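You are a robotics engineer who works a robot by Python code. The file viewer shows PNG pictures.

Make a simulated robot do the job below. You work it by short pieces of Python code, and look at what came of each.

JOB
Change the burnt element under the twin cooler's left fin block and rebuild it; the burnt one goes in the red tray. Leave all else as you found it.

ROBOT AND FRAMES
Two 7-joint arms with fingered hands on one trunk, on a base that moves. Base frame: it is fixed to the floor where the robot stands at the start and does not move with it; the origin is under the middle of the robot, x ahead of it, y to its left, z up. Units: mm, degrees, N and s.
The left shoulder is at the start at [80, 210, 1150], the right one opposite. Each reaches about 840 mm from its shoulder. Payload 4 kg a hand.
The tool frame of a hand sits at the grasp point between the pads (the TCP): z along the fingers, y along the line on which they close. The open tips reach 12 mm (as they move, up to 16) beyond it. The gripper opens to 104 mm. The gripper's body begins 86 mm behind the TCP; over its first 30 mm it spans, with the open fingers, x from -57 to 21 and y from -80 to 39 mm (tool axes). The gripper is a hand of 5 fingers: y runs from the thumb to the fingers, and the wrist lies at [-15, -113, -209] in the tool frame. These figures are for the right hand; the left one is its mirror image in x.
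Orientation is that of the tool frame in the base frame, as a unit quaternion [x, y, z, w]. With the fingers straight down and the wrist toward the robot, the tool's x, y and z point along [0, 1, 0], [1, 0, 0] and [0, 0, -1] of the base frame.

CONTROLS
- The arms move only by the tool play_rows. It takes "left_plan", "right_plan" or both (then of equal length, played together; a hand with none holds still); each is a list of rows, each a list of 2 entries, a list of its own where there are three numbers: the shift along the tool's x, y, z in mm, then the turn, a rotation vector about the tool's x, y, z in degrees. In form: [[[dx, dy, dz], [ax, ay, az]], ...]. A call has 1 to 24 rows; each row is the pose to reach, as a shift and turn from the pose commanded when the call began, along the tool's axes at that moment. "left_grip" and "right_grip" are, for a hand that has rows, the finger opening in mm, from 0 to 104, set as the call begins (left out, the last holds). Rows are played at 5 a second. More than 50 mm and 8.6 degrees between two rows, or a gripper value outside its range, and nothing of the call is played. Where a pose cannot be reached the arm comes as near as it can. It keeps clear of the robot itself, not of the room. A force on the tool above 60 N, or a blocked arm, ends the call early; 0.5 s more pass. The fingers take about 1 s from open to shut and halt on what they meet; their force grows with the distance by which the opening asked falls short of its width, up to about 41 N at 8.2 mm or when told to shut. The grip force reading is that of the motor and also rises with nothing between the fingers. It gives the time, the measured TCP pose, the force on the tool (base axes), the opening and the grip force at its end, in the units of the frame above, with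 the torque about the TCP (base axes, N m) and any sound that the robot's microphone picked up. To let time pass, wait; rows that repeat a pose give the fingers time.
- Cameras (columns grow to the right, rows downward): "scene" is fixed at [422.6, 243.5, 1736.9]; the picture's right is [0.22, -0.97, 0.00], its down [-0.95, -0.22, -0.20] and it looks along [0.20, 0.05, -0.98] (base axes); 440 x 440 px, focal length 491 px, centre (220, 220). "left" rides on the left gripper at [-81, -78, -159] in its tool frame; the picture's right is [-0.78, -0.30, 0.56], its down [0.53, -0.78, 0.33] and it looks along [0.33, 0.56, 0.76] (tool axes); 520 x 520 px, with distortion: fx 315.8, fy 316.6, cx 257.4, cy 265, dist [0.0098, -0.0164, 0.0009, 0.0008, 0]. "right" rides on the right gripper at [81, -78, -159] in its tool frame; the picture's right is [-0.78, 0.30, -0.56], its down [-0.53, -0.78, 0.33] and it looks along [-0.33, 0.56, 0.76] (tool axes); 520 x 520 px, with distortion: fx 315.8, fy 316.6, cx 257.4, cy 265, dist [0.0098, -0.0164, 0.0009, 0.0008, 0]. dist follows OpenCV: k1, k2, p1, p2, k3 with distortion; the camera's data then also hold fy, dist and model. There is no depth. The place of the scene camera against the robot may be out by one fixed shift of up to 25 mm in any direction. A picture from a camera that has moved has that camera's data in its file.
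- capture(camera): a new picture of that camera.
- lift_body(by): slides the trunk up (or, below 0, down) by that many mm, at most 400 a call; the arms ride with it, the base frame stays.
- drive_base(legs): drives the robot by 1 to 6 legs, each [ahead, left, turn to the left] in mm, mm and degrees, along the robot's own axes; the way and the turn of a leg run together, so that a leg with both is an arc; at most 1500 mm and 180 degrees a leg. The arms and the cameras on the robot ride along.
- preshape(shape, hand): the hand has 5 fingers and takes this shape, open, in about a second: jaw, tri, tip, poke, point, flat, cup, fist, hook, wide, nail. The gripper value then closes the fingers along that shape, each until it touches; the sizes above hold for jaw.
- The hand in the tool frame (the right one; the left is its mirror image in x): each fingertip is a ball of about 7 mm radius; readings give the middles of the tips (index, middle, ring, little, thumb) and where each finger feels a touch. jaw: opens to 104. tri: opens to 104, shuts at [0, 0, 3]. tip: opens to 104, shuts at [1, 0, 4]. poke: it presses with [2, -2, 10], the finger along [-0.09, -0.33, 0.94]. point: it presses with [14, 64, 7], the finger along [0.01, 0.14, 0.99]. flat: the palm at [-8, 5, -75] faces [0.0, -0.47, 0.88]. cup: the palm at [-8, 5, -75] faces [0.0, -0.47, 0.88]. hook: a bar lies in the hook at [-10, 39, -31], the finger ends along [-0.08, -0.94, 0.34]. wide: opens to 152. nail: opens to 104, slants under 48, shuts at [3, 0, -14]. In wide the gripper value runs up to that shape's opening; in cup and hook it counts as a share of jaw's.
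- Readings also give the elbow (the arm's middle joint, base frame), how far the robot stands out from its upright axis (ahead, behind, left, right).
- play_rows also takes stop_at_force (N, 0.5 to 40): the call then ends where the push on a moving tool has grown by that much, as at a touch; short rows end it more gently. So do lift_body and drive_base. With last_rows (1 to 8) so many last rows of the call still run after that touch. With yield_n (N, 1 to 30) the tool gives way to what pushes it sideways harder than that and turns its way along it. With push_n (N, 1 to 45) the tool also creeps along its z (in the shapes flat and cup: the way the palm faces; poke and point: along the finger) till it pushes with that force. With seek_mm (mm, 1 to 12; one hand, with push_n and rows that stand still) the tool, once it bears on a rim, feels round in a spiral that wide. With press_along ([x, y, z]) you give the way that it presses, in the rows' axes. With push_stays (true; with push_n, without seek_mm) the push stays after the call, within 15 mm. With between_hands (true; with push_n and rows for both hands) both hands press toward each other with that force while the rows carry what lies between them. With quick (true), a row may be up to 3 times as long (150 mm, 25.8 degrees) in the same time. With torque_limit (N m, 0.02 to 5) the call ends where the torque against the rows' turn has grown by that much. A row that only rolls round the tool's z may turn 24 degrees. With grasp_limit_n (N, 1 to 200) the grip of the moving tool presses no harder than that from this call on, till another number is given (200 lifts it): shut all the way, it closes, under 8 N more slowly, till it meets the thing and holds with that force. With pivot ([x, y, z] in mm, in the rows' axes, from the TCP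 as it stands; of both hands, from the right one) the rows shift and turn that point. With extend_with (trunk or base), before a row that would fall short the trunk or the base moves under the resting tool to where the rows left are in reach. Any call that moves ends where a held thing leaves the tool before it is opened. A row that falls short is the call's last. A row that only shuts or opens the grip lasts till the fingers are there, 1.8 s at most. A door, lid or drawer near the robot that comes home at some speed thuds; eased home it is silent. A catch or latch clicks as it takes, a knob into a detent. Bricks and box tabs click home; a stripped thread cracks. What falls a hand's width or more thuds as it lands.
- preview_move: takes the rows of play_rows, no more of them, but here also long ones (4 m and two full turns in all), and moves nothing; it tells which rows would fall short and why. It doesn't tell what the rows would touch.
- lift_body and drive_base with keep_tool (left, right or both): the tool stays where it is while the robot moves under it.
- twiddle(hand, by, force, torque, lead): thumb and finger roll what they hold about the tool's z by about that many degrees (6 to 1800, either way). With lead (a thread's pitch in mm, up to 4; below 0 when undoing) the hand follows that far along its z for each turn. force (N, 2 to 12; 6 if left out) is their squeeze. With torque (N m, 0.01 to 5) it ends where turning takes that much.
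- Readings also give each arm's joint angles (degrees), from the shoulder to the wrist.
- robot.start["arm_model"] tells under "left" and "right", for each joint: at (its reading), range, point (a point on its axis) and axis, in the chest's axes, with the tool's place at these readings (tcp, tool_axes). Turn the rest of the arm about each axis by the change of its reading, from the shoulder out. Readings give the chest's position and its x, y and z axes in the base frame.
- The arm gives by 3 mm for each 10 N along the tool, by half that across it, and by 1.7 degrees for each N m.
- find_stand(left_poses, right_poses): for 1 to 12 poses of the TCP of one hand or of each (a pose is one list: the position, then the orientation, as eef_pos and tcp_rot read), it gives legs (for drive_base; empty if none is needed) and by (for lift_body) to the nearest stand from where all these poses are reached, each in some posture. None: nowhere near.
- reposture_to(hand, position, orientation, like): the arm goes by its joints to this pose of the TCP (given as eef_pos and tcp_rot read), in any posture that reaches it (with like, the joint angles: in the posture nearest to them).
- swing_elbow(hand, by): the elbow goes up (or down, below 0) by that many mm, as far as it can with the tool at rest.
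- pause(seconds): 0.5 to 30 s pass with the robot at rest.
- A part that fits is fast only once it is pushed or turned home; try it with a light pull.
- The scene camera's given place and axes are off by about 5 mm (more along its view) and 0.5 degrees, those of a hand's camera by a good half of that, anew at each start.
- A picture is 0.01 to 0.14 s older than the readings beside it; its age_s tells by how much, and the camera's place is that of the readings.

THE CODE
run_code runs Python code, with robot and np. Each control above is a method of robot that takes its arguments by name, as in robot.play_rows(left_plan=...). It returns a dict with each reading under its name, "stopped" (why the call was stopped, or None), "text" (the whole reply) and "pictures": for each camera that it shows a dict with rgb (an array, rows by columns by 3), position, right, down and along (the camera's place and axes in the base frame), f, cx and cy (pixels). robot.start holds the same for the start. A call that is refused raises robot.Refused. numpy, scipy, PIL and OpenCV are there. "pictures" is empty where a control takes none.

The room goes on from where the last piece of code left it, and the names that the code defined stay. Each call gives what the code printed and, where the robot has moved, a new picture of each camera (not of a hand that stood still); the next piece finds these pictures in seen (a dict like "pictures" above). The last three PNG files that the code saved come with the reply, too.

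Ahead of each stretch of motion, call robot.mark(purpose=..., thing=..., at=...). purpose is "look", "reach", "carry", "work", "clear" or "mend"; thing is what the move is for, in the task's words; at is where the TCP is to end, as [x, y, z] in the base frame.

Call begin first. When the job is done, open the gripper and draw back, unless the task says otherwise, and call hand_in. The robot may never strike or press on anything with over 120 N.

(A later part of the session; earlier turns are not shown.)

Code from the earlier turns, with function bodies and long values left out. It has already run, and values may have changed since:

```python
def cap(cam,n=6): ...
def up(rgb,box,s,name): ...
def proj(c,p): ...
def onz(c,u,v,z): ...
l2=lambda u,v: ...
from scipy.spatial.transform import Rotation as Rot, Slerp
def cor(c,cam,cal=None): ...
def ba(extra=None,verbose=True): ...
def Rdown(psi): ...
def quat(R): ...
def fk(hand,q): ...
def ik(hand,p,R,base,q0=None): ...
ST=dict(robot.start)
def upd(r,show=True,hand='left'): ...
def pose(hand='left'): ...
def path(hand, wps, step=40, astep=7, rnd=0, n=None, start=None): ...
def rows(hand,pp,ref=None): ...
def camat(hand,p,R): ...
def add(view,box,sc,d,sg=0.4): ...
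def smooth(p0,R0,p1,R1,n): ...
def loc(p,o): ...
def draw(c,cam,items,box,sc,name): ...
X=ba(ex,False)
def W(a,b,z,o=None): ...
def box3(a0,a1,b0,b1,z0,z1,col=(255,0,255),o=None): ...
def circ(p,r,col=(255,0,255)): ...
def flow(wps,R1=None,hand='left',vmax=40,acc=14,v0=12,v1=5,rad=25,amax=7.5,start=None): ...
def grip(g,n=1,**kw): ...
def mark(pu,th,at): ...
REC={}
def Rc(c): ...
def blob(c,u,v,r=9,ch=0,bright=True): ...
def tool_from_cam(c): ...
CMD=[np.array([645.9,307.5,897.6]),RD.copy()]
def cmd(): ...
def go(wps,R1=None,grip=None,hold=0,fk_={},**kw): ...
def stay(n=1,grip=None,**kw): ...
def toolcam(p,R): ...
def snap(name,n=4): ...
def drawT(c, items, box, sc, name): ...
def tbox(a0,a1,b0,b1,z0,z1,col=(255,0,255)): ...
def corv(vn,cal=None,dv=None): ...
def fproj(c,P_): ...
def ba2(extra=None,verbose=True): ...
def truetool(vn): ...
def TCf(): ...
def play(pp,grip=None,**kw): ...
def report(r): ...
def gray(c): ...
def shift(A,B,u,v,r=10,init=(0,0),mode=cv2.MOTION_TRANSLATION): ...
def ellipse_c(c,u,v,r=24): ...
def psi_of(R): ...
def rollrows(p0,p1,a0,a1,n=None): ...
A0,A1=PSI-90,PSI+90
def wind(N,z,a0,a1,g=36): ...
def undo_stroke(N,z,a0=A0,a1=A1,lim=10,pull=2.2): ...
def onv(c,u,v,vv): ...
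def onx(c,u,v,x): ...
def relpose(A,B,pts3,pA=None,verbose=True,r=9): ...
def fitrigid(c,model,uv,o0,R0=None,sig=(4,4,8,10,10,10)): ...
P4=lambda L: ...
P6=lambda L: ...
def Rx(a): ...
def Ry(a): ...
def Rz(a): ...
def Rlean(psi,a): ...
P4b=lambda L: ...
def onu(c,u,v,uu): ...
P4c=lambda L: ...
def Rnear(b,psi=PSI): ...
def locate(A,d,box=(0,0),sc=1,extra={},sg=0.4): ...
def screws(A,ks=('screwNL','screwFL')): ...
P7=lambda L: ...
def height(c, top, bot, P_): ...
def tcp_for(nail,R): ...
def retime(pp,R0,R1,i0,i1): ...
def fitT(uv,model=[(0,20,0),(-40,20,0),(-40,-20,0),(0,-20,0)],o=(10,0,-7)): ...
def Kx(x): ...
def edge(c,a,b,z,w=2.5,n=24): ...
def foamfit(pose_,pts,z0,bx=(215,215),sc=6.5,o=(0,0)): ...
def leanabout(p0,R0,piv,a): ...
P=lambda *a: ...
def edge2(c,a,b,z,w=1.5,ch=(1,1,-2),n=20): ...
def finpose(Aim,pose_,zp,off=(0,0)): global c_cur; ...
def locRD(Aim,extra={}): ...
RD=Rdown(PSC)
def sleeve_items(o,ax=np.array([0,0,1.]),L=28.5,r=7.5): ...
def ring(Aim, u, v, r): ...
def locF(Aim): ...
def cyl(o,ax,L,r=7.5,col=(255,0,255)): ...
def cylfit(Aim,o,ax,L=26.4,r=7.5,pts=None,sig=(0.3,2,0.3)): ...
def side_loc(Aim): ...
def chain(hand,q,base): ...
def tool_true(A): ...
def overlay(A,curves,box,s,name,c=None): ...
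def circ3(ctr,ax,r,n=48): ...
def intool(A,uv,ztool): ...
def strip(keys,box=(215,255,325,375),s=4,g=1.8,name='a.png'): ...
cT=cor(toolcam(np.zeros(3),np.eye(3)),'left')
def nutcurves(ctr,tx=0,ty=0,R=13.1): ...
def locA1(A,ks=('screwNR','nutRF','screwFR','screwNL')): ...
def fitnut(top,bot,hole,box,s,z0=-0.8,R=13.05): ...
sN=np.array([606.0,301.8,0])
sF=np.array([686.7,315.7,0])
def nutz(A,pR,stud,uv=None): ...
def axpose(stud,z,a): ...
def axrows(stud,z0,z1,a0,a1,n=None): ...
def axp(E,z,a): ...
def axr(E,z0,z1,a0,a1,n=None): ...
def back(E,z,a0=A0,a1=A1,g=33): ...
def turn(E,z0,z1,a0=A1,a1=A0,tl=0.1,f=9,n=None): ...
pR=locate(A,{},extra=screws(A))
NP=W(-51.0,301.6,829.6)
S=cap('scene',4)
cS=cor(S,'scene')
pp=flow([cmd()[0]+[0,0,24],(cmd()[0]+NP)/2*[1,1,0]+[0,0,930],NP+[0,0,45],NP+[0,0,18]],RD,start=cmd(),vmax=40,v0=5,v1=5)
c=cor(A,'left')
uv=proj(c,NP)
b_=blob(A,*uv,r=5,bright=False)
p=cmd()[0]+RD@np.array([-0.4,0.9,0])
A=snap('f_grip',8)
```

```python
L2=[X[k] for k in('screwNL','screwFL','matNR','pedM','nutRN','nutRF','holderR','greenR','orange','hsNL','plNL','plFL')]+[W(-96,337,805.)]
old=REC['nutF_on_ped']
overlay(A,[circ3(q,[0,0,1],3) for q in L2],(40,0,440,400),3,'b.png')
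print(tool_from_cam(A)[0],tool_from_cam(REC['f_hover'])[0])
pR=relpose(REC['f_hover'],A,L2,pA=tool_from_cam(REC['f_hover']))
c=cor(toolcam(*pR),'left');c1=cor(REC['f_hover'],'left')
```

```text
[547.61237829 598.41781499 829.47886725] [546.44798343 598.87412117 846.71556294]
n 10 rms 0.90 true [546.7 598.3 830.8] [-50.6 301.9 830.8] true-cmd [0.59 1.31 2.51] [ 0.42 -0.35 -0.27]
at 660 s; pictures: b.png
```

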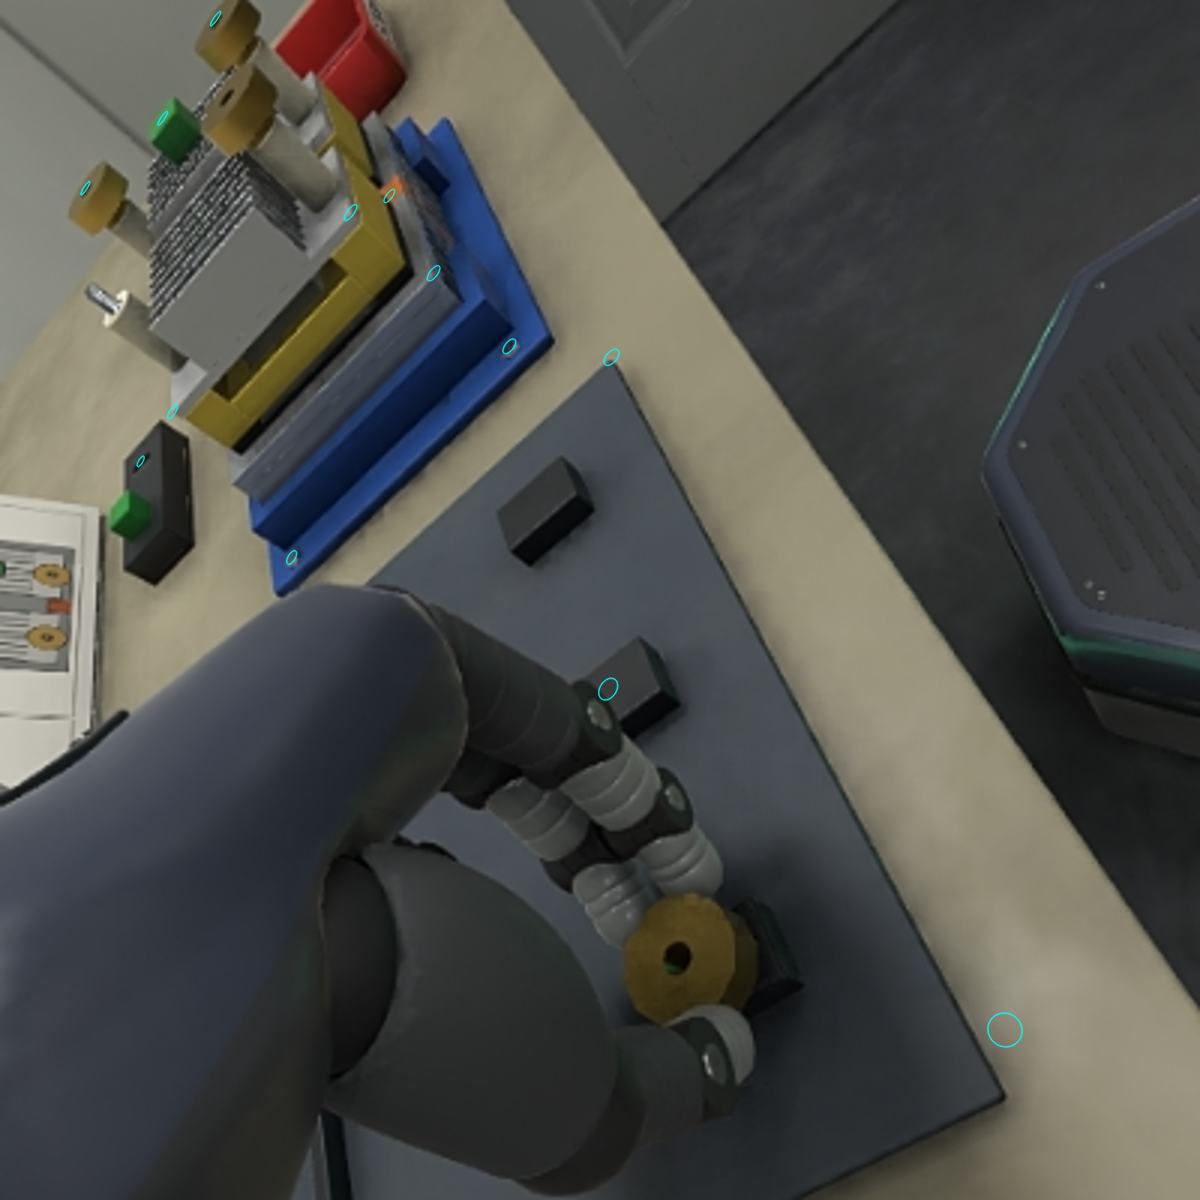

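```python
p=cmd()[0]
r=play([(p,RD),(p+[0,0,-1],RD),(p+[0,0,-1.9],RD)],grip=30,stop_at_force=2.5)
r=stay(3,grip=0,grasp_limit_n=9)
A=snap('f_grip2',8);print(blob(A,263.5,318.5,r=5,bright=False),ST['left_fingertips'])
strip(('f_grip','f_grip2'),box=(225,270,315,370),s=7,g=1.3)
```

```text
t 661.8 stop=None cmd [546.1 597.  826.4] meas-cmd [1.  0.7 0.6] rot [ 0.23  0.02 -0.27] F [-0.8, -0.6, 0.2] T [0.04, -0.02, 0.02] gap 29.5 gf 0.1
t 663.5 stop=None cmd [546.1 597.  826.4] meas-cmd [1.  1.1 0.1] rot [ 0.23  0.02 -0.27] F [0.08, 0.18, 0.47] T [0.02, -0.02, 0.01] gap 19.3 gf 8.5
    {'left_touch': [[-5.6, 11.7, 4.2], [5.0, 13.8, 3.5], None, None, [-1.6, -12.2, 2.6]]}
[262.7  317.07] [[-9.4, 16.2, 4.0], [7.2, 15.3, 3.6], [24.2, -6.2, -63.1], [36.1, -7.5, -67.5], [0.0, -18.2, 3.6]]
at 664 s; pictures: scene, a.png
```

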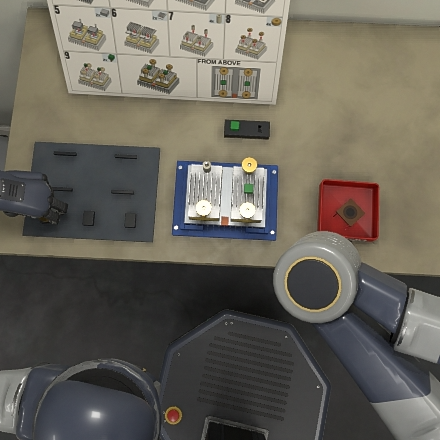

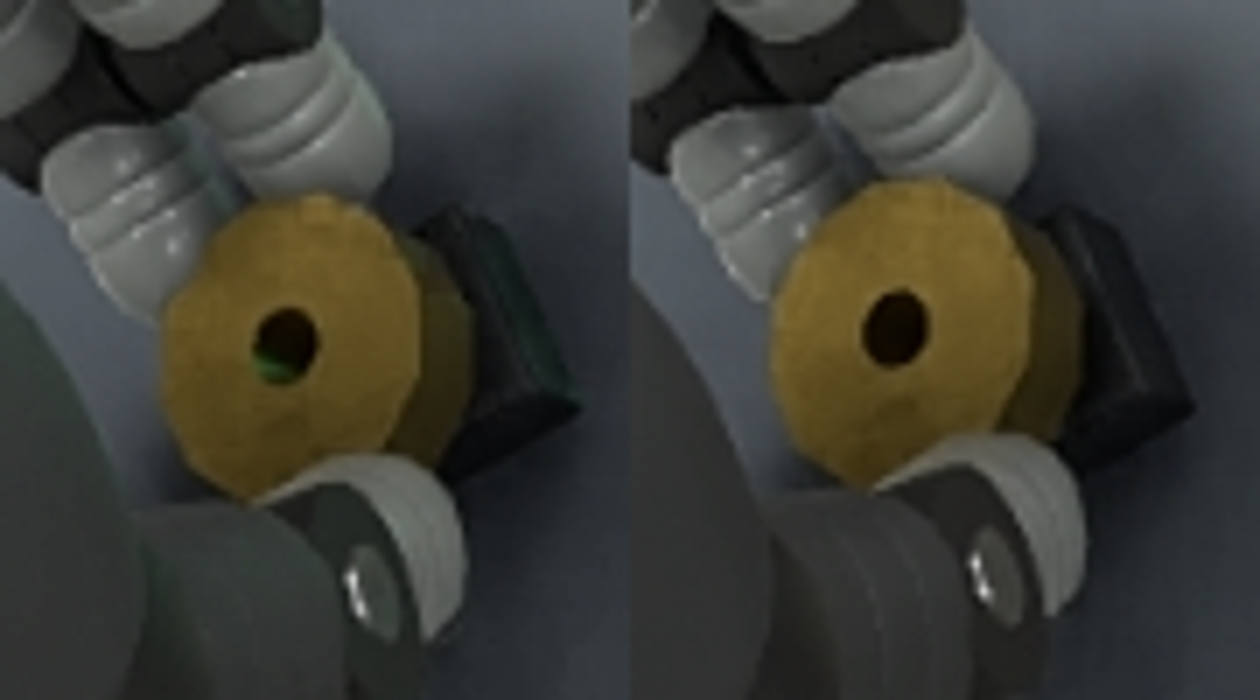

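```python
mark('carry','far thumb nut',[687,316,908])
p=cmd()[0]
pp=flow([p+[0,0,40],np.array([650,420,934.]),np.array([687.5,316.0,931.])],Rdown(A1),start=cmd(),vmax=26,acc=6,v0=4,v1=4,rad=40)
pp=retime(pp,RD,Rdown(A1),3,len(pp)-1)
print(len(pp),robot.preview_move(left_plan=rows('left',pp,cmd()))['text'])
r=play(pp)
print(ST['left_joint angles'],ST['left_fingertips'])
A=snap('f_hov',8)
overlay(A,[circ3(X[k],[0,0,1],3) for k in ('screwNL','screwFL','screwNR','screwFR','nutRN','nutRF','nutLN','studF','orange','holderR')],(120,120,520,520),3,'b.png')
up(A['rgb'],(230,285,310,365),12,'a.png')
```

```text
17 every row is in reach
left fingertips at the last pose, as now bent (base frame): [[704.0, 310.0, 927.0], [701.0, 326.0, 927.0], [676.0, 338.0, 994.0], [674.0, 350.0, 999.0], [669.0, 313.0, 928.0]]
t 667.4 stop=None cmd [687.5 316.  931. ] meas-cmd [-1.2 -1.1  0. ] rot [ 0.    0.   -0.33] F [0.1, -0.4, -1.0] T [-0.01, 0.01, -0.02] gap 19.3 gf 8.5
    {'left_touch': [[-7.3, 12.1, 4.2], [5.1, 13.0, 3.4], None, None, [-0.4, -11.6, 2.9]]}
[54.6, 98.7, -94.8, 118.2, 58.4, -72.5, 80.7] [[-9.4, 16.2, 4.0], [7.2, 15.3, 3.6], [25.4, -4.8, -65.9], [37.3, -6.7, -70.8], [0.0, -18.2, 3.6]]
at 667 s; pictures: scene, left, b.png, a.png
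```

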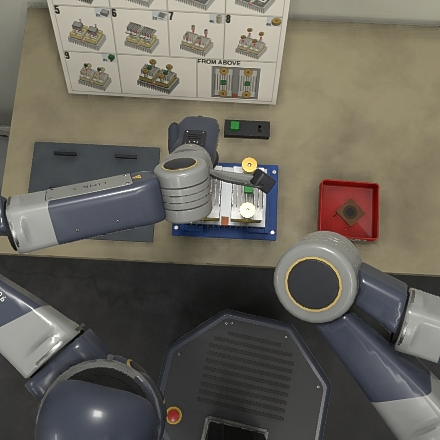

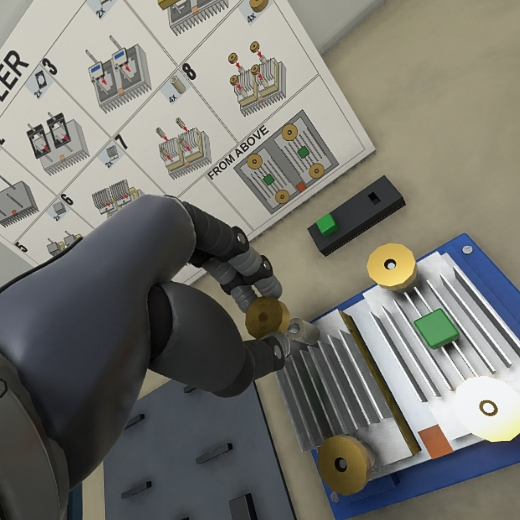

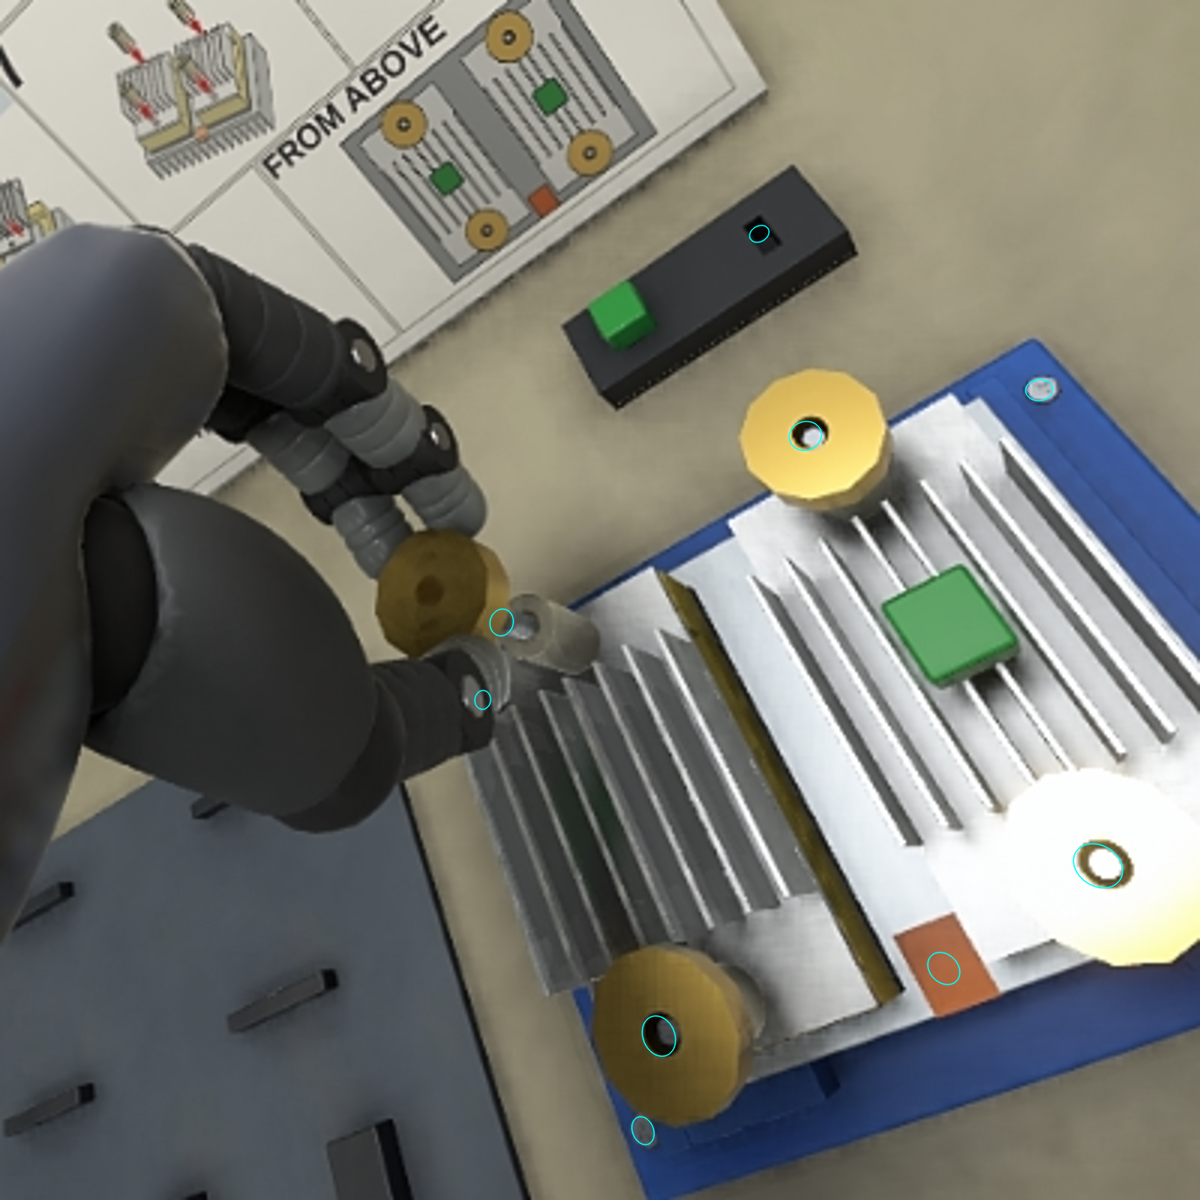

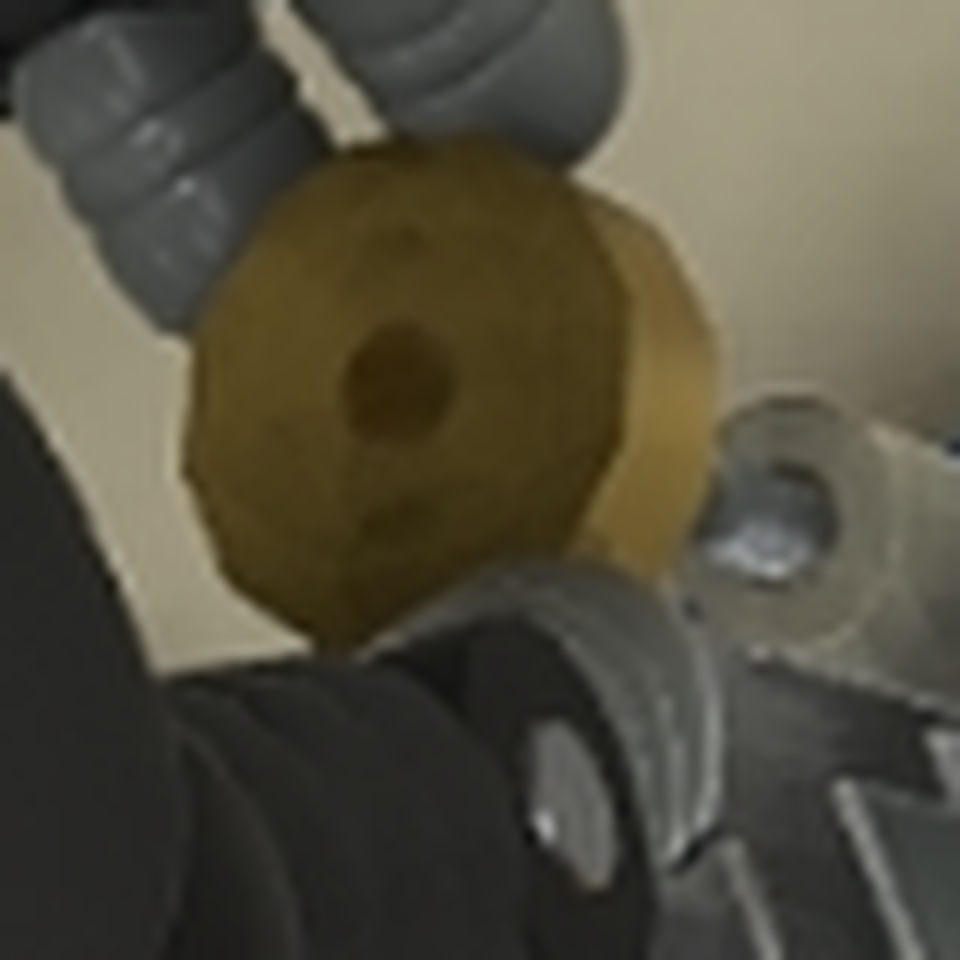

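```python
pF,RF=locate(A,{'nutRN':(1104,863),'nutRF':(810,433),'screwFR':(1042,389),'nutLN':(660,1034),'screwNL':(645,1131),'holderR':(762,235),'orange':(947,966)},(120,120),3)
xf=fitnut([(188,470),(198,335),(232,575),(325,645),(335,152),(470,135),(580,192),(630,305),(622,430),(578,545)],[(660,240),(715,345),(712,460),(675,560)],(398,383),(230,285),12,z0=-1.5)
overlay(A,nutcurves(xf[:3],xf[3],xf[4]),(230,285,310,365),12,'a.png',c=cT)
axf=Rot.from_rotvec(np.radians([xf[3],xf[4],0])).apply([0,0,1.]);botf=xf[:3]+13*axf
print('bore bottom in tool',botf,'world',pF+RF@botf,'stud',X['studF'],X['nutLF'])
cA=cor(toolcam(pF,RF),'left')
overlay(A,[circ3(sF+[0,0,891.3],[0,0,1],7.3),circ3(sF+[0,0,891.3],[0,0,1],3.0),circ3(sF+[0,0,900],[0,0,1],2.7)],(270,305,330,355),16,'b.png',c=cA)
```

```text
rms 0.33 true [ 3.96e+01 -1.00e-01  9.32e+02] true-cmd [-2.26 -0.79  0.98] [-0.29 -0.25 -0.26]
fit [-0.62  0.79 -1.11 -0.36  1.61  9.15] 0.64
bore bottom in tool [-0.25835176  0.87177543 11.88204407] world [686.19130706 315.02648571 920.10103859] stud [686.71685138 315.73639301 900.02478864] [686.5834404  315.65399012 903.95116972]
at 667 s; pictures: a.png, b.png
```

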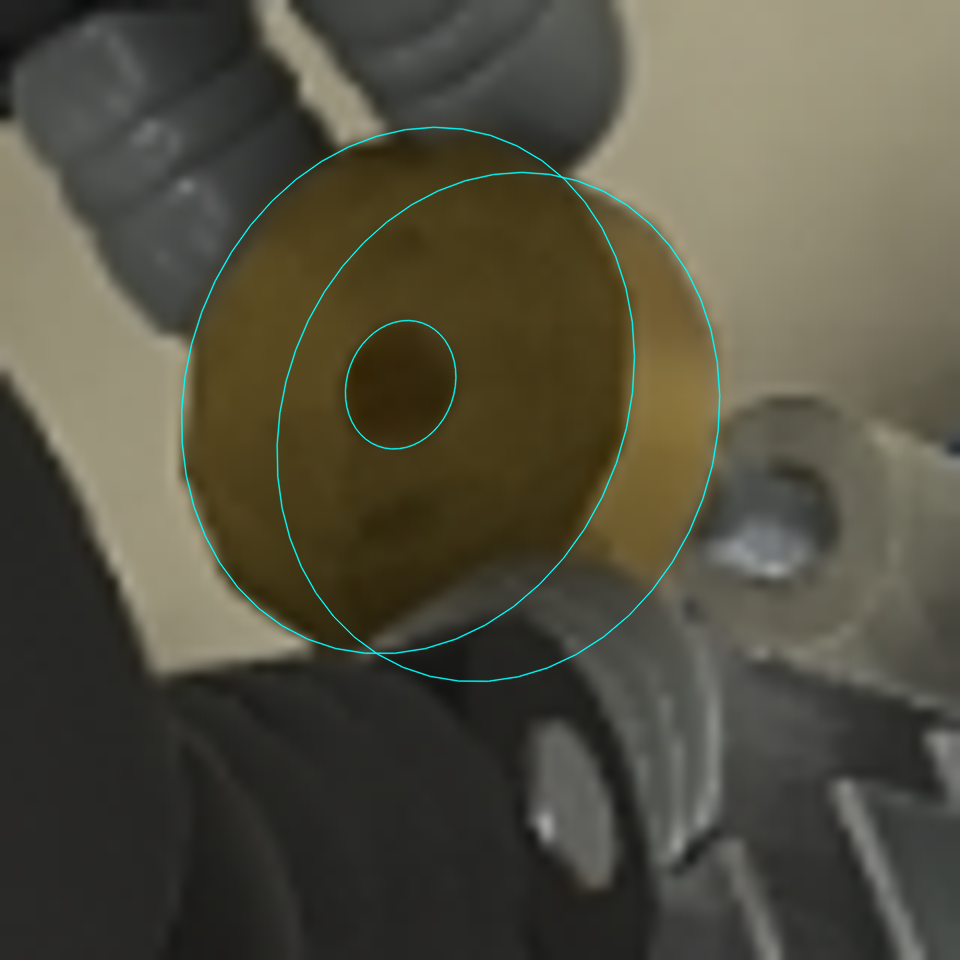

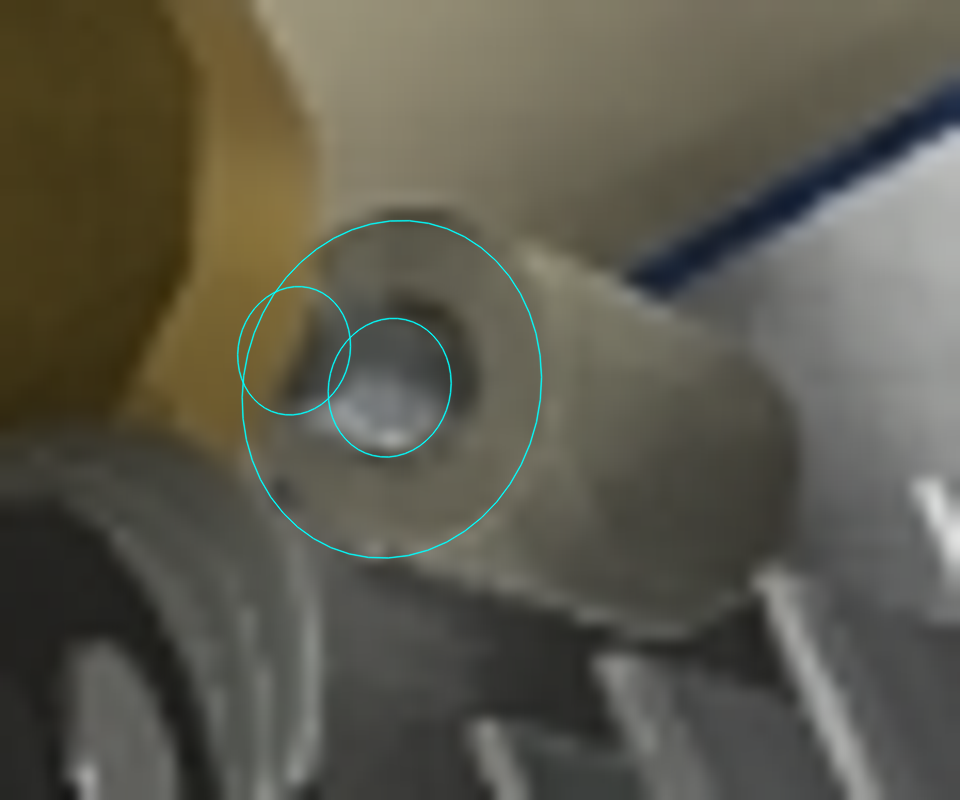

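```python
sF=np.array([686.7,315.4,0])
p=cmd()[0]+[0.45,0.3,0]
r=play([(p*[1,1,0]+[0,0,z],Rdown(A1)) for z in (927,920.5,916,913.5,913.5)])
A=snap('f_hov2',8)
L3=[X[k] for k in('screwFR','screwNL','nutRN','nutRF','orange','greenR','holderR','nutLN','boardR','railRN')]+[X['holderL']+[0,0,12]]
pF2,RF2=relpose(REC['f_hov'],A,L3,pA=(pF,RF))
print('hole',blob(A,262.8,316.5,r=5,bright=False),blob(REC['f_hov'],262.8,316.5,r=5,bright=False),'bore bottom',pF2+RF2@botf)
```

```text
t 668.4 stop=None cmd [688.  316.3 913.5] meas-cmd [-1.1 -0.6  0.3] rot [ 0.32  0.03 -0.17] F [0.3, -0.5, -0.1] T [0.0, 0.0, -0.05] gap 19.3 gf 9.2
    {'left_touch': [[-5.6, 12.7, 3.7], [4.9, 13.3, 3.9], None, None, [-1.1, -12.0, 3.1]]}
n 10 rms 0.60 true [685.6 315.8 914.6] [4.010e+01 4.000e-01 9.146e+02] true-cmd [-2.34 -0.51  1.06] [ 0.31 -0.07 -0.4 ]
hole [262.86 316.78] [262.93 316.74] bore bottom [686.52925842 315.73324659 902.68264143]
at 668 s; pictures: scene, left
```

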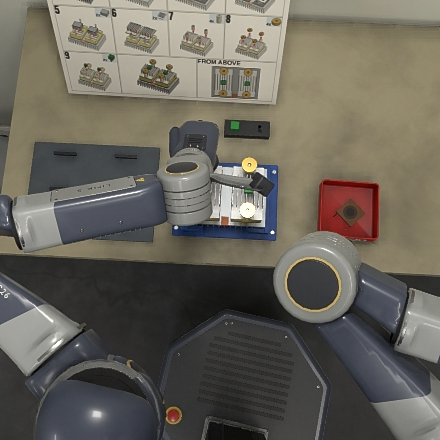

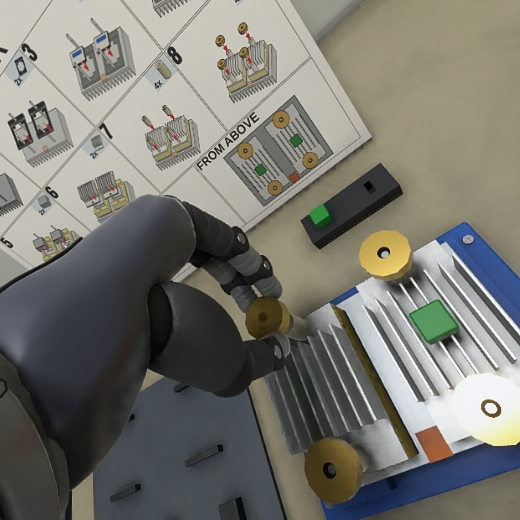

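```python
p=cmd()[0]+[0.1,-0.45,0]
r=play([(p*[1,1,0]+[0,0,z],Rdown(A1)) for z in (912.3,911,910,909,908.2,907.4,906.7,906,905.3,904.6,904)],stop_at_force=3.0)
A=snap('f_on',8)
pF3,RF3=relpose(REC['f_hov2'],A,L3,pA=(pF2,RF2))
print(nutz(A,(pF3,RF3),sF),'bore bottom',pF3+RF3@botf,ST['left_fingertips'])
strip(('f_hov2','f_on'),box=(230,280,315,360),s=7,g=1.3)
```

```text
planned end [688.1 315.8 904. ]
t 671.0 stop=stopped in row 11 (left hand): the force on the tool changed by as much as was asked; the commanded pose now lies on the row's line, as far along as the tool got cmd [688.1 315.8 907.1] meas-cmd [ 0.3 -0.4  0. ] rot [ 0.32  0.03 -0.17] F [-0.2, 1.3, 0.7] T [-0.01, -0.02, 0.0] gap 17.0 gf 8.5
    {'left_touch': [[-5.9, 11.8, 3.8], [4.9, 11.8, 3.8], None, None, [-0.3, -12.7, 3.0]]}
n 11 rms 0.76 true [686.3 315.4 908.2] [ 4.060e+01 -1.000e-01  9.082e+02] true-cmd [-1.8  -0.46  1.08] [ 0.43 -0.13 -0.38]
(np.float64(908.5), array([0., 0.]), array([263.  , 317.83])) bore bottom [687.18292816 315.35671786 896.30360585] [[-9.3, 14.5, 4.3], [7.2, 15.3, 3.6], [25.2, -3.7, -66.1], [37.3, -6.7, -70.8], [0.0, -18.2, 3.6]]
at 671 s; pictures: scene, left, a.png
```

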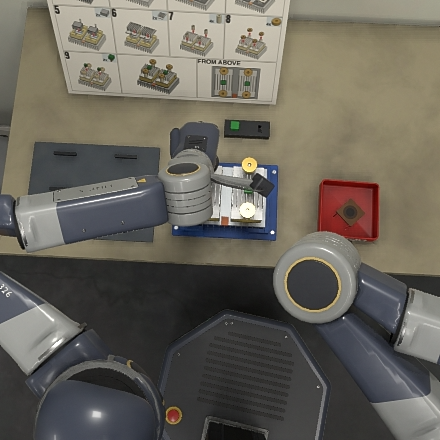

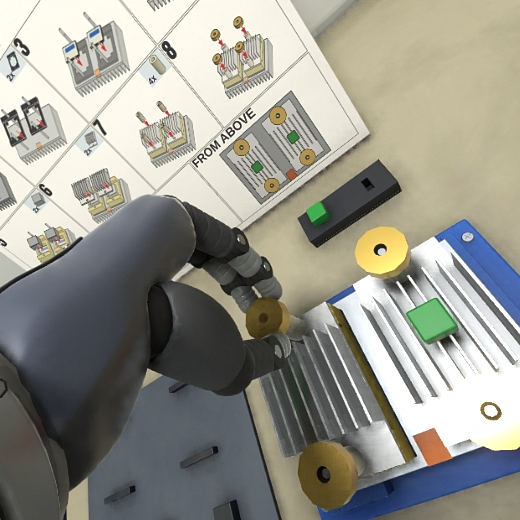

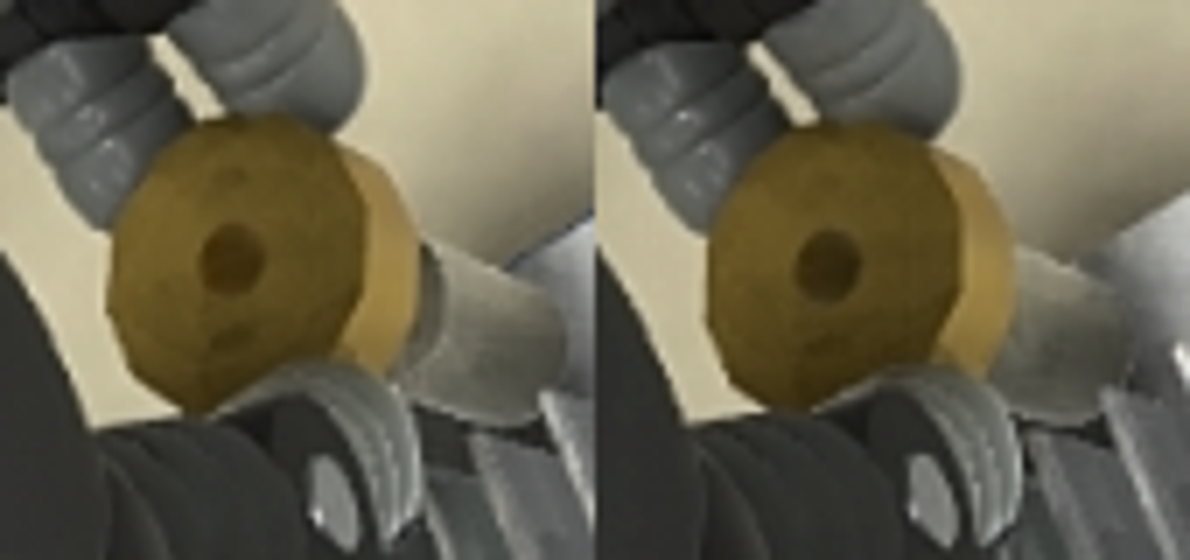

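```python
EF={A1:np.array([688.1,316.0,0]),A0:np.array([687.5,316.6,0])}
mark('work','far thumb nut',[687,316,906])
pp=[axp(EF,906.5,A1)]+axr(EF,906.5,905.9,A1,A0,11)
print(robot.preview_move(left_plan=rows('left',pp,cmd()))['text'])
r=play(pp,torque_limit=0.12)
print(ST['left_fingertips'],ST['left_joint angles'])
A=snap('f_s1',6);print(blob(A,263.5,318,r=5,bright=False))
up(A['rgb'],(230,285,310,365),8,'a.png')
```

```text
every row is in reach
left fingertips at the last pose, as now bent (base frame): [[670.0, 323.0, 902.0], [672.0, 306.0, 902.0], [694.0, 292.0, 972.0], [698.0, 281.0, 977.0], [704.0, 319.0, 903.0]]
t 674.1 stop=None cmd [687.5 316.6 905.9] meas-cmd [-0.7 -0.9  0. ] rot [ 0.22  0.26 -0.33] F [2.4, 0.6, 1.7] T [0.01, 0.0, 0.03] gap 17.7 gf 7.3
    {'left_touch': [[-6.5, 11.4, 3.8], [5.8, 12.1, 3.8], None, None, [-0.5, -12.3, 2.9]]}
[[-9.3, 14.5, 4.3], [8.9, 16.1, 4.1], [25.2, -3.7, -66.1], [37.3, -6.7, -70.8], [-0.5, -18.1, 2.1]] [27.2, 92.8, -100.3, 58.4, 121.9, -111.2, -137.2]
[262.9  317.96]
at 674 s; pictures: scene, left, a.png
```

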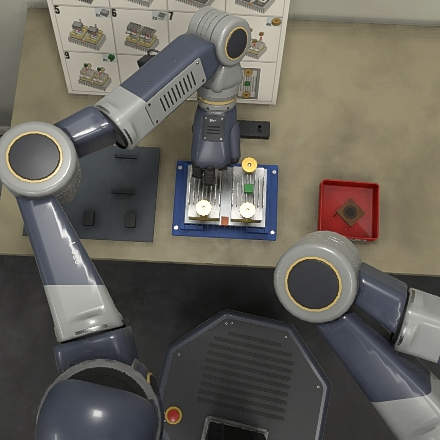

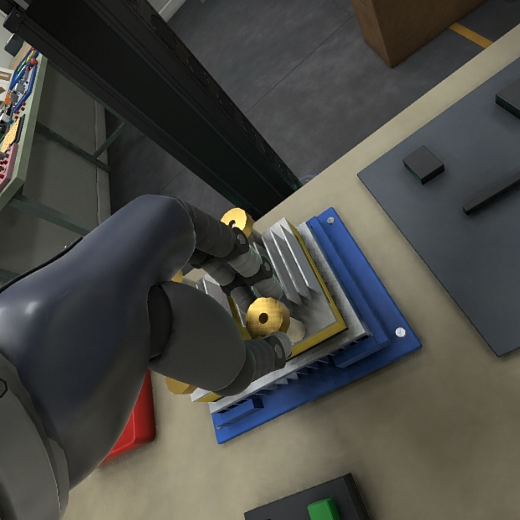

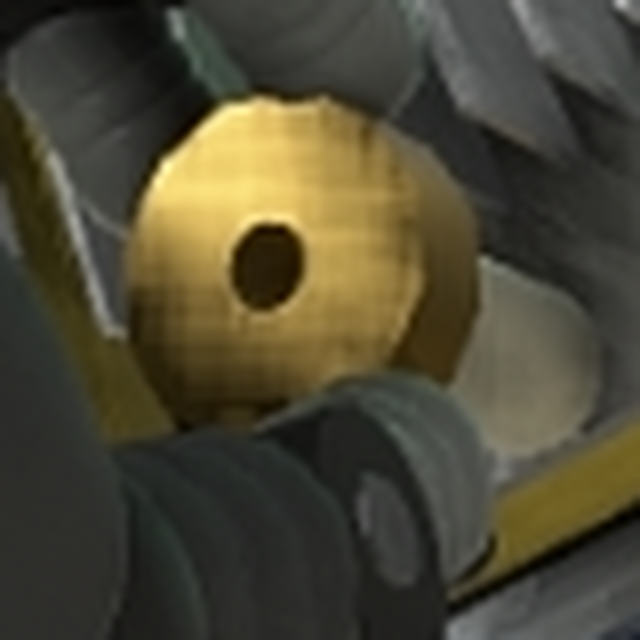

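```python
EF[A0]=np.array([688.0,316.8,0])
z=905.8
r=back(EF,z)
A=snap('f_b1',6);pR=relpose(REC['f_hov2'],A,L3,pA=(pF2,RF2));print(nutz(A,pR,sF))
for i in range(3):
    r=turn(EF,z,z-0.55,tl=0.08);z-=0.5
    if r.get('stopped'): break
    r=back(EF,z)
A=snap('f_b4',8)
if not r.get('stopped'):
    pR=relpose(REC['f_hov2'],A,L3,pA=(pF2,RF2));print(nutz(A,pR,sF))
strip(('f_on','f_b1','f_b4'),box=(235,285,320,360),s=5,g=1.3)
```

```text
t 678.1 stop=None cmd [688.1 316.  905.8] meas-cmd [-2.1  0.5  0.3] rot [ 0.27 -0.38 -0.17] F [0.1, -0.2, 0.0] T [0.01, 0.0, 0.0] gap 33.1 gf 0.0
n 11 rms 1.37 true [685.6 315.9 906.5] [4.000e+01 5.000e-01 9.065e+02] true-cmd [-2.54 -0.09  0.72] [ 0.33 -0.46 -0.26]
(np.float64(907.5), array([-0.1,  0.2]), array([262.64, 316.51]))
t 679.4 stop=None cmd [688.1 316.  905.8] meas-cmd [-2.5  0.3 -0.1] rot [ 0.42 -0.21 -0.33] F [-0.05, -0.01, 0.01] T [0.02, 0.0, -0.03] gap 20.7 gf 6.7
    {'left_touch': [[-4.7, 12.9, 2.4], [5.2, 13.4, 3.6], None, None, [0.1, -12.1, 3.0]]}
t 681.9 stop=None cmd [688.  316.8 905.2] meas-cmd [-2.1 -0.8  0.4] rot [-0.09  0.07 -0.49] F [1.4, -1.4, -0.4] T [0.01, -0.01, 0.0] gap 19.5 gf 9.1
    {'left_touch': [[-6.1, 11.8, 3.5], [6.8, 12.1, 5.0], None, None, [-0.1, -13.5, 2.6]]}
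t 686.0 stop=None cmd [688.1 316.  905.3] meas-cmd [-2.5 -1.  -0.9] rot [ 0.    0.   -0.17] F [-0.7, 0.0, -0.5] T [-0.01, 0.02, 0.02] gap 31.5 gf 0.0
t 687.5 stop=None cmd [688.1 316.  905.3] meas-cmd [-2.4 -0.9 -1.3] rot [ 0.07  0.09 -0.17] F [0.29, -0.26, 0.0] T [0.01, 0.01, 0.01] gap 17.9 gf 9.3
    {'left_touch': [[-6.0, 9.8, 3.4], [6.4, 12.1, 4.1], None, None, [0.0, -12.7, 3.1]]}
t 690.3 stop=None cmd [688.  316.8 904.8] meas-cmd [ 0.2  1.3 -0.5] rot [ 0.01 -0.16 -0.33] F [0.4, 1.6, 1.2] T [0.02, 0.0, 0.05] gap 18.0 gf 8.9
    {'left_touch': [[-7.6, 10.3, 4.6], [8.2, 12.0, 4.0], None, None, [0.2, -12.2, 2.9]]}
t 694.1 stop=None cmd [688.1 316.  904.8] meas-cmd [-1.   0.3  0.1] rot [ 0.19 -0.31 -0.49] F [-0.1, 0.0, -0.9] T [-0.02, 0.01, 0.02] gap 32.8 gf 0.0
t 695.4 stop=None cmd [688.1 316.  904.8] meas-cmd [-1.4  0.3 -0.4] rot [ 0.34 -0.14 -0.33] F [-0.24, -0.32, 0.35] T [-0.01, 0.01, -0.01] gap 17.5 gf 9.0
    {'left_touch': [[-6.5, 11.5, 3.8], [8.0, 11.0, 3.9], None, None, [-0.5, -13.2, 2.7]]}
t 698.0 stop=None cmd [688.  316.8 904.2] meas-cmd [-1.   1.2 -0.4] rot [-0.19  0.31 -0.33] F [0.7, 1.2, 1.4] T [0.01, -0.05, 0.03] gap 17.6 gf 8.9
    {'left_touch': [[-5.8, 10.1, 3.7], [8.2, 10.7, 4.3], None, None, [0.7, -12.8, 3.1]]}
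t 701.8 stop=None cmd [688.1 316.  904.3] meas-cmd [-0.6 -1.   0.2] rot [ 0.    0.   -0.01] F [-0.4, -0.3, 0.9] T [-0.02, -0.01, 0.02] gap 32.6 gf 0.1
n 11 rms 1.03 true [687.  314.8 906.9] [ 4.120e+01 -8.000e-01  9.069e+02] true-cmd [-1.13 -1.16  2.57] [ 0.35 -0.04 -0.14]
(np.float64(907.1), array([ 0.1, -0.1]), array([262.65, 318.98]))
at 702 s; pictures: scene, left, a.png
```

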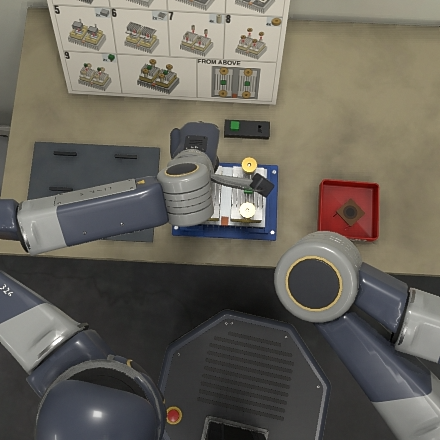

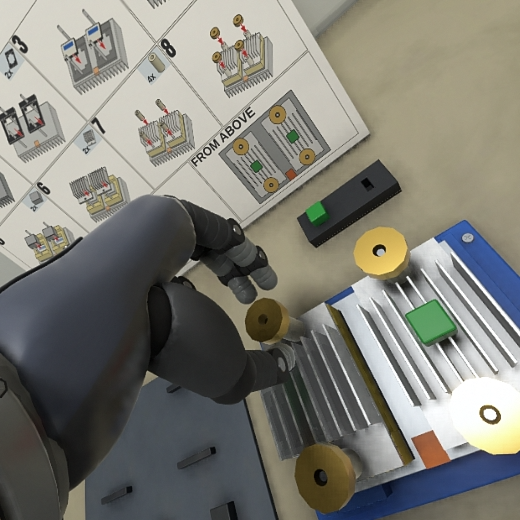

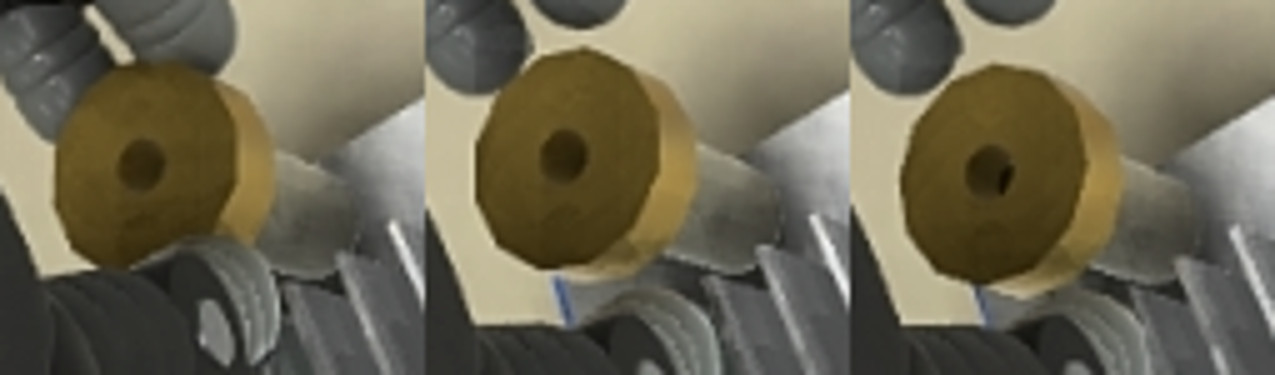

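```python
for i in range(4):
    r=turn(EF,z,z-0.55,tl=0.07,n=(10 if i<3 else 14));z-=0.5
    if r.get('stopped'): break
    r=back(EF,z)
A=snap('f_b8',8)
strip(('f_b4','f_b8','n_b8'),box=(235,285,320,360),s=5,g=1.3)
up(A['rgb'],(220,200,520,520),4,'b.png')
```

```text
t 703.1 stop=None cmd [688.1 316.  904.3] meas-cmd [-1.5  0.1  1.1] rot [ 0.4   0.11 -0.33] F [0.03, -0.07, 0.18] T [-0.01, -0.01, -0.04] gap 18.5 gf 6.1
    {'left_touch': [[-5.5, 10.6, 3.3], [8.4, 11.2, 3.6], None, None, [0.6, -14.0, 1.8]]}
t 705.7 stop=None cmd [688.  316.8 903.8] meas-cmd [-0.6 -0.1  0.4] rot [-0.1   0.24 -0.49] F [0.5, 2.1, 2.2] T [-0.01, -0.02, 0.07] gap 18.4 gf 8.6
    {'left_touch': [[-6.1, 10.8, 3.6], [6.9, 11.4, 3.7], None, None, [0.5, -13.5, 3.0]]}
t 709.7 stop=None cmd [688.1 316.  903.8] meas-cmd [-1.4  0.9  0.5] rot [ 0.19 -0.31 -0.33] F [0.3, 0.1, 0.0] T [0.0, -0.02, -0.01] gap 33.0 gf 0.2
t 711.0 stop=None cmd [688.1 316.  903.8] meas-cmd [ 0.3  0.2 -0.6] rot [ 0.26 -0.22 -0.49] F [0.67, -0.12, 0.11] T [-0.02, -0.04, 0.01] gap 18.7 gf 6.5
    {'left_touch': [[-5.6, 10.0, 3.8], [7.6, 11.0, 4.3], None, None, [0.7, -14.5, 2.8]]}
t 713.6 stop=None cmd [688.  316.8 903.2] meas-cmd [-1.4 -0.3 -0.2] rot [ 0.15  0.17 -0.24] F [0.0, 1.6, 0.7] T [-0.01, -0.02, 0.03] gap 16.3 gf 6.4
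    {'left_touch': [[-6.8, 7.9, 4.6], [8.2, 9.8, 4.6], None, None, [0.3, -14.2, 2.8]]}
t 717.6 stop=None cmd [688.1 316.  903.3] meas-cmd [-1.3  0.5 -0.4] rot [ 0.19 -0.31 -0.49] F [-0.8, -0.9, 0.6] T [0.0, 0.0, 0.01] gap 32.2 gf 0.0
t 718.9 stop=None cmd [688.1 316.  903.3] meas-cmd [ 0.2 -0.5  0.1] rot [ 0.26 -0.22 -0.49] F [0.47, -0.22, -0.02] T [-0.02, 0.02, 0.0] gap 18.4 gf 6.4
    {'left_touch': [[-6.0, 10.9, 3.1], [7.5, 11.3, 3.8], None, None, [1.1, -13.1, 3.8]]}
t 721.5 stop=None cmd [688.  316.8 902.8] meas-cmd [-1.2  1.1 -1.5] rot [ 0.09 -0.07 -0.17] F [1.5, 2.3, 0.6] T [0.01, 0.0, 0.04] gap 18.4 gf 8.5
    {'left_touch': [[-6.3, 10.1, 3.1], [7.7, 11.3, 4.2], None, None, [1.0, -13.3, 3.4]]}
t 725.4 stop=None cmd [688.1 316.  902.8] meas-cmd [-0.1  0.6 -0.6] rot [-0.15 -0.17 -0.17] F [0.6, 0.0, -0.8] T [0.0, 0.0, 0.0] gap 30.6 gf 0.0
t 726.7 stop=None cmd [688.1 316.  902.8] meas-cmd [-0.5  1.1 -0.7] rot [ 0.01 -0.16 -0.49] F [-0.32, -0.27, -0.03] T [-0.04, 0.02, 0.0] gap 19.5 gf 6.0
    {'left_touch': [[-5.9, 11.4, 2.6], [7.5, 11.1, 3.6], None, None, [1.1, -12.8, 2.8]]}
t 730.0 stop=None cmd [688.  316.8 902.2] meas-cmd [-0.2  0.   0.4] rot [-0.41  0.05 -0.17] F [-0.2, 2.1, 0.9] T [0.01, -0.01, 0.02] gap 17.2 gf 9.0
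    {'left_touch': [[-6.2, 11.2, 4.3], [7.4, 11.0, 3.9], None, None, [-0.3, -13.3, 3.4]]}
t 734.0 stop=None cmd [688.1 316.  902.3] meas-cmd [-0.4  0.7 -0.7] rot [ 0.36 -0.46 -0.49] F [0.1, -0.7, -0.7] T [-0.02, 0.03, 0.01] gap 31.9 gf 0.0
at 734 s; pictures: scene, a.png, b.png
```

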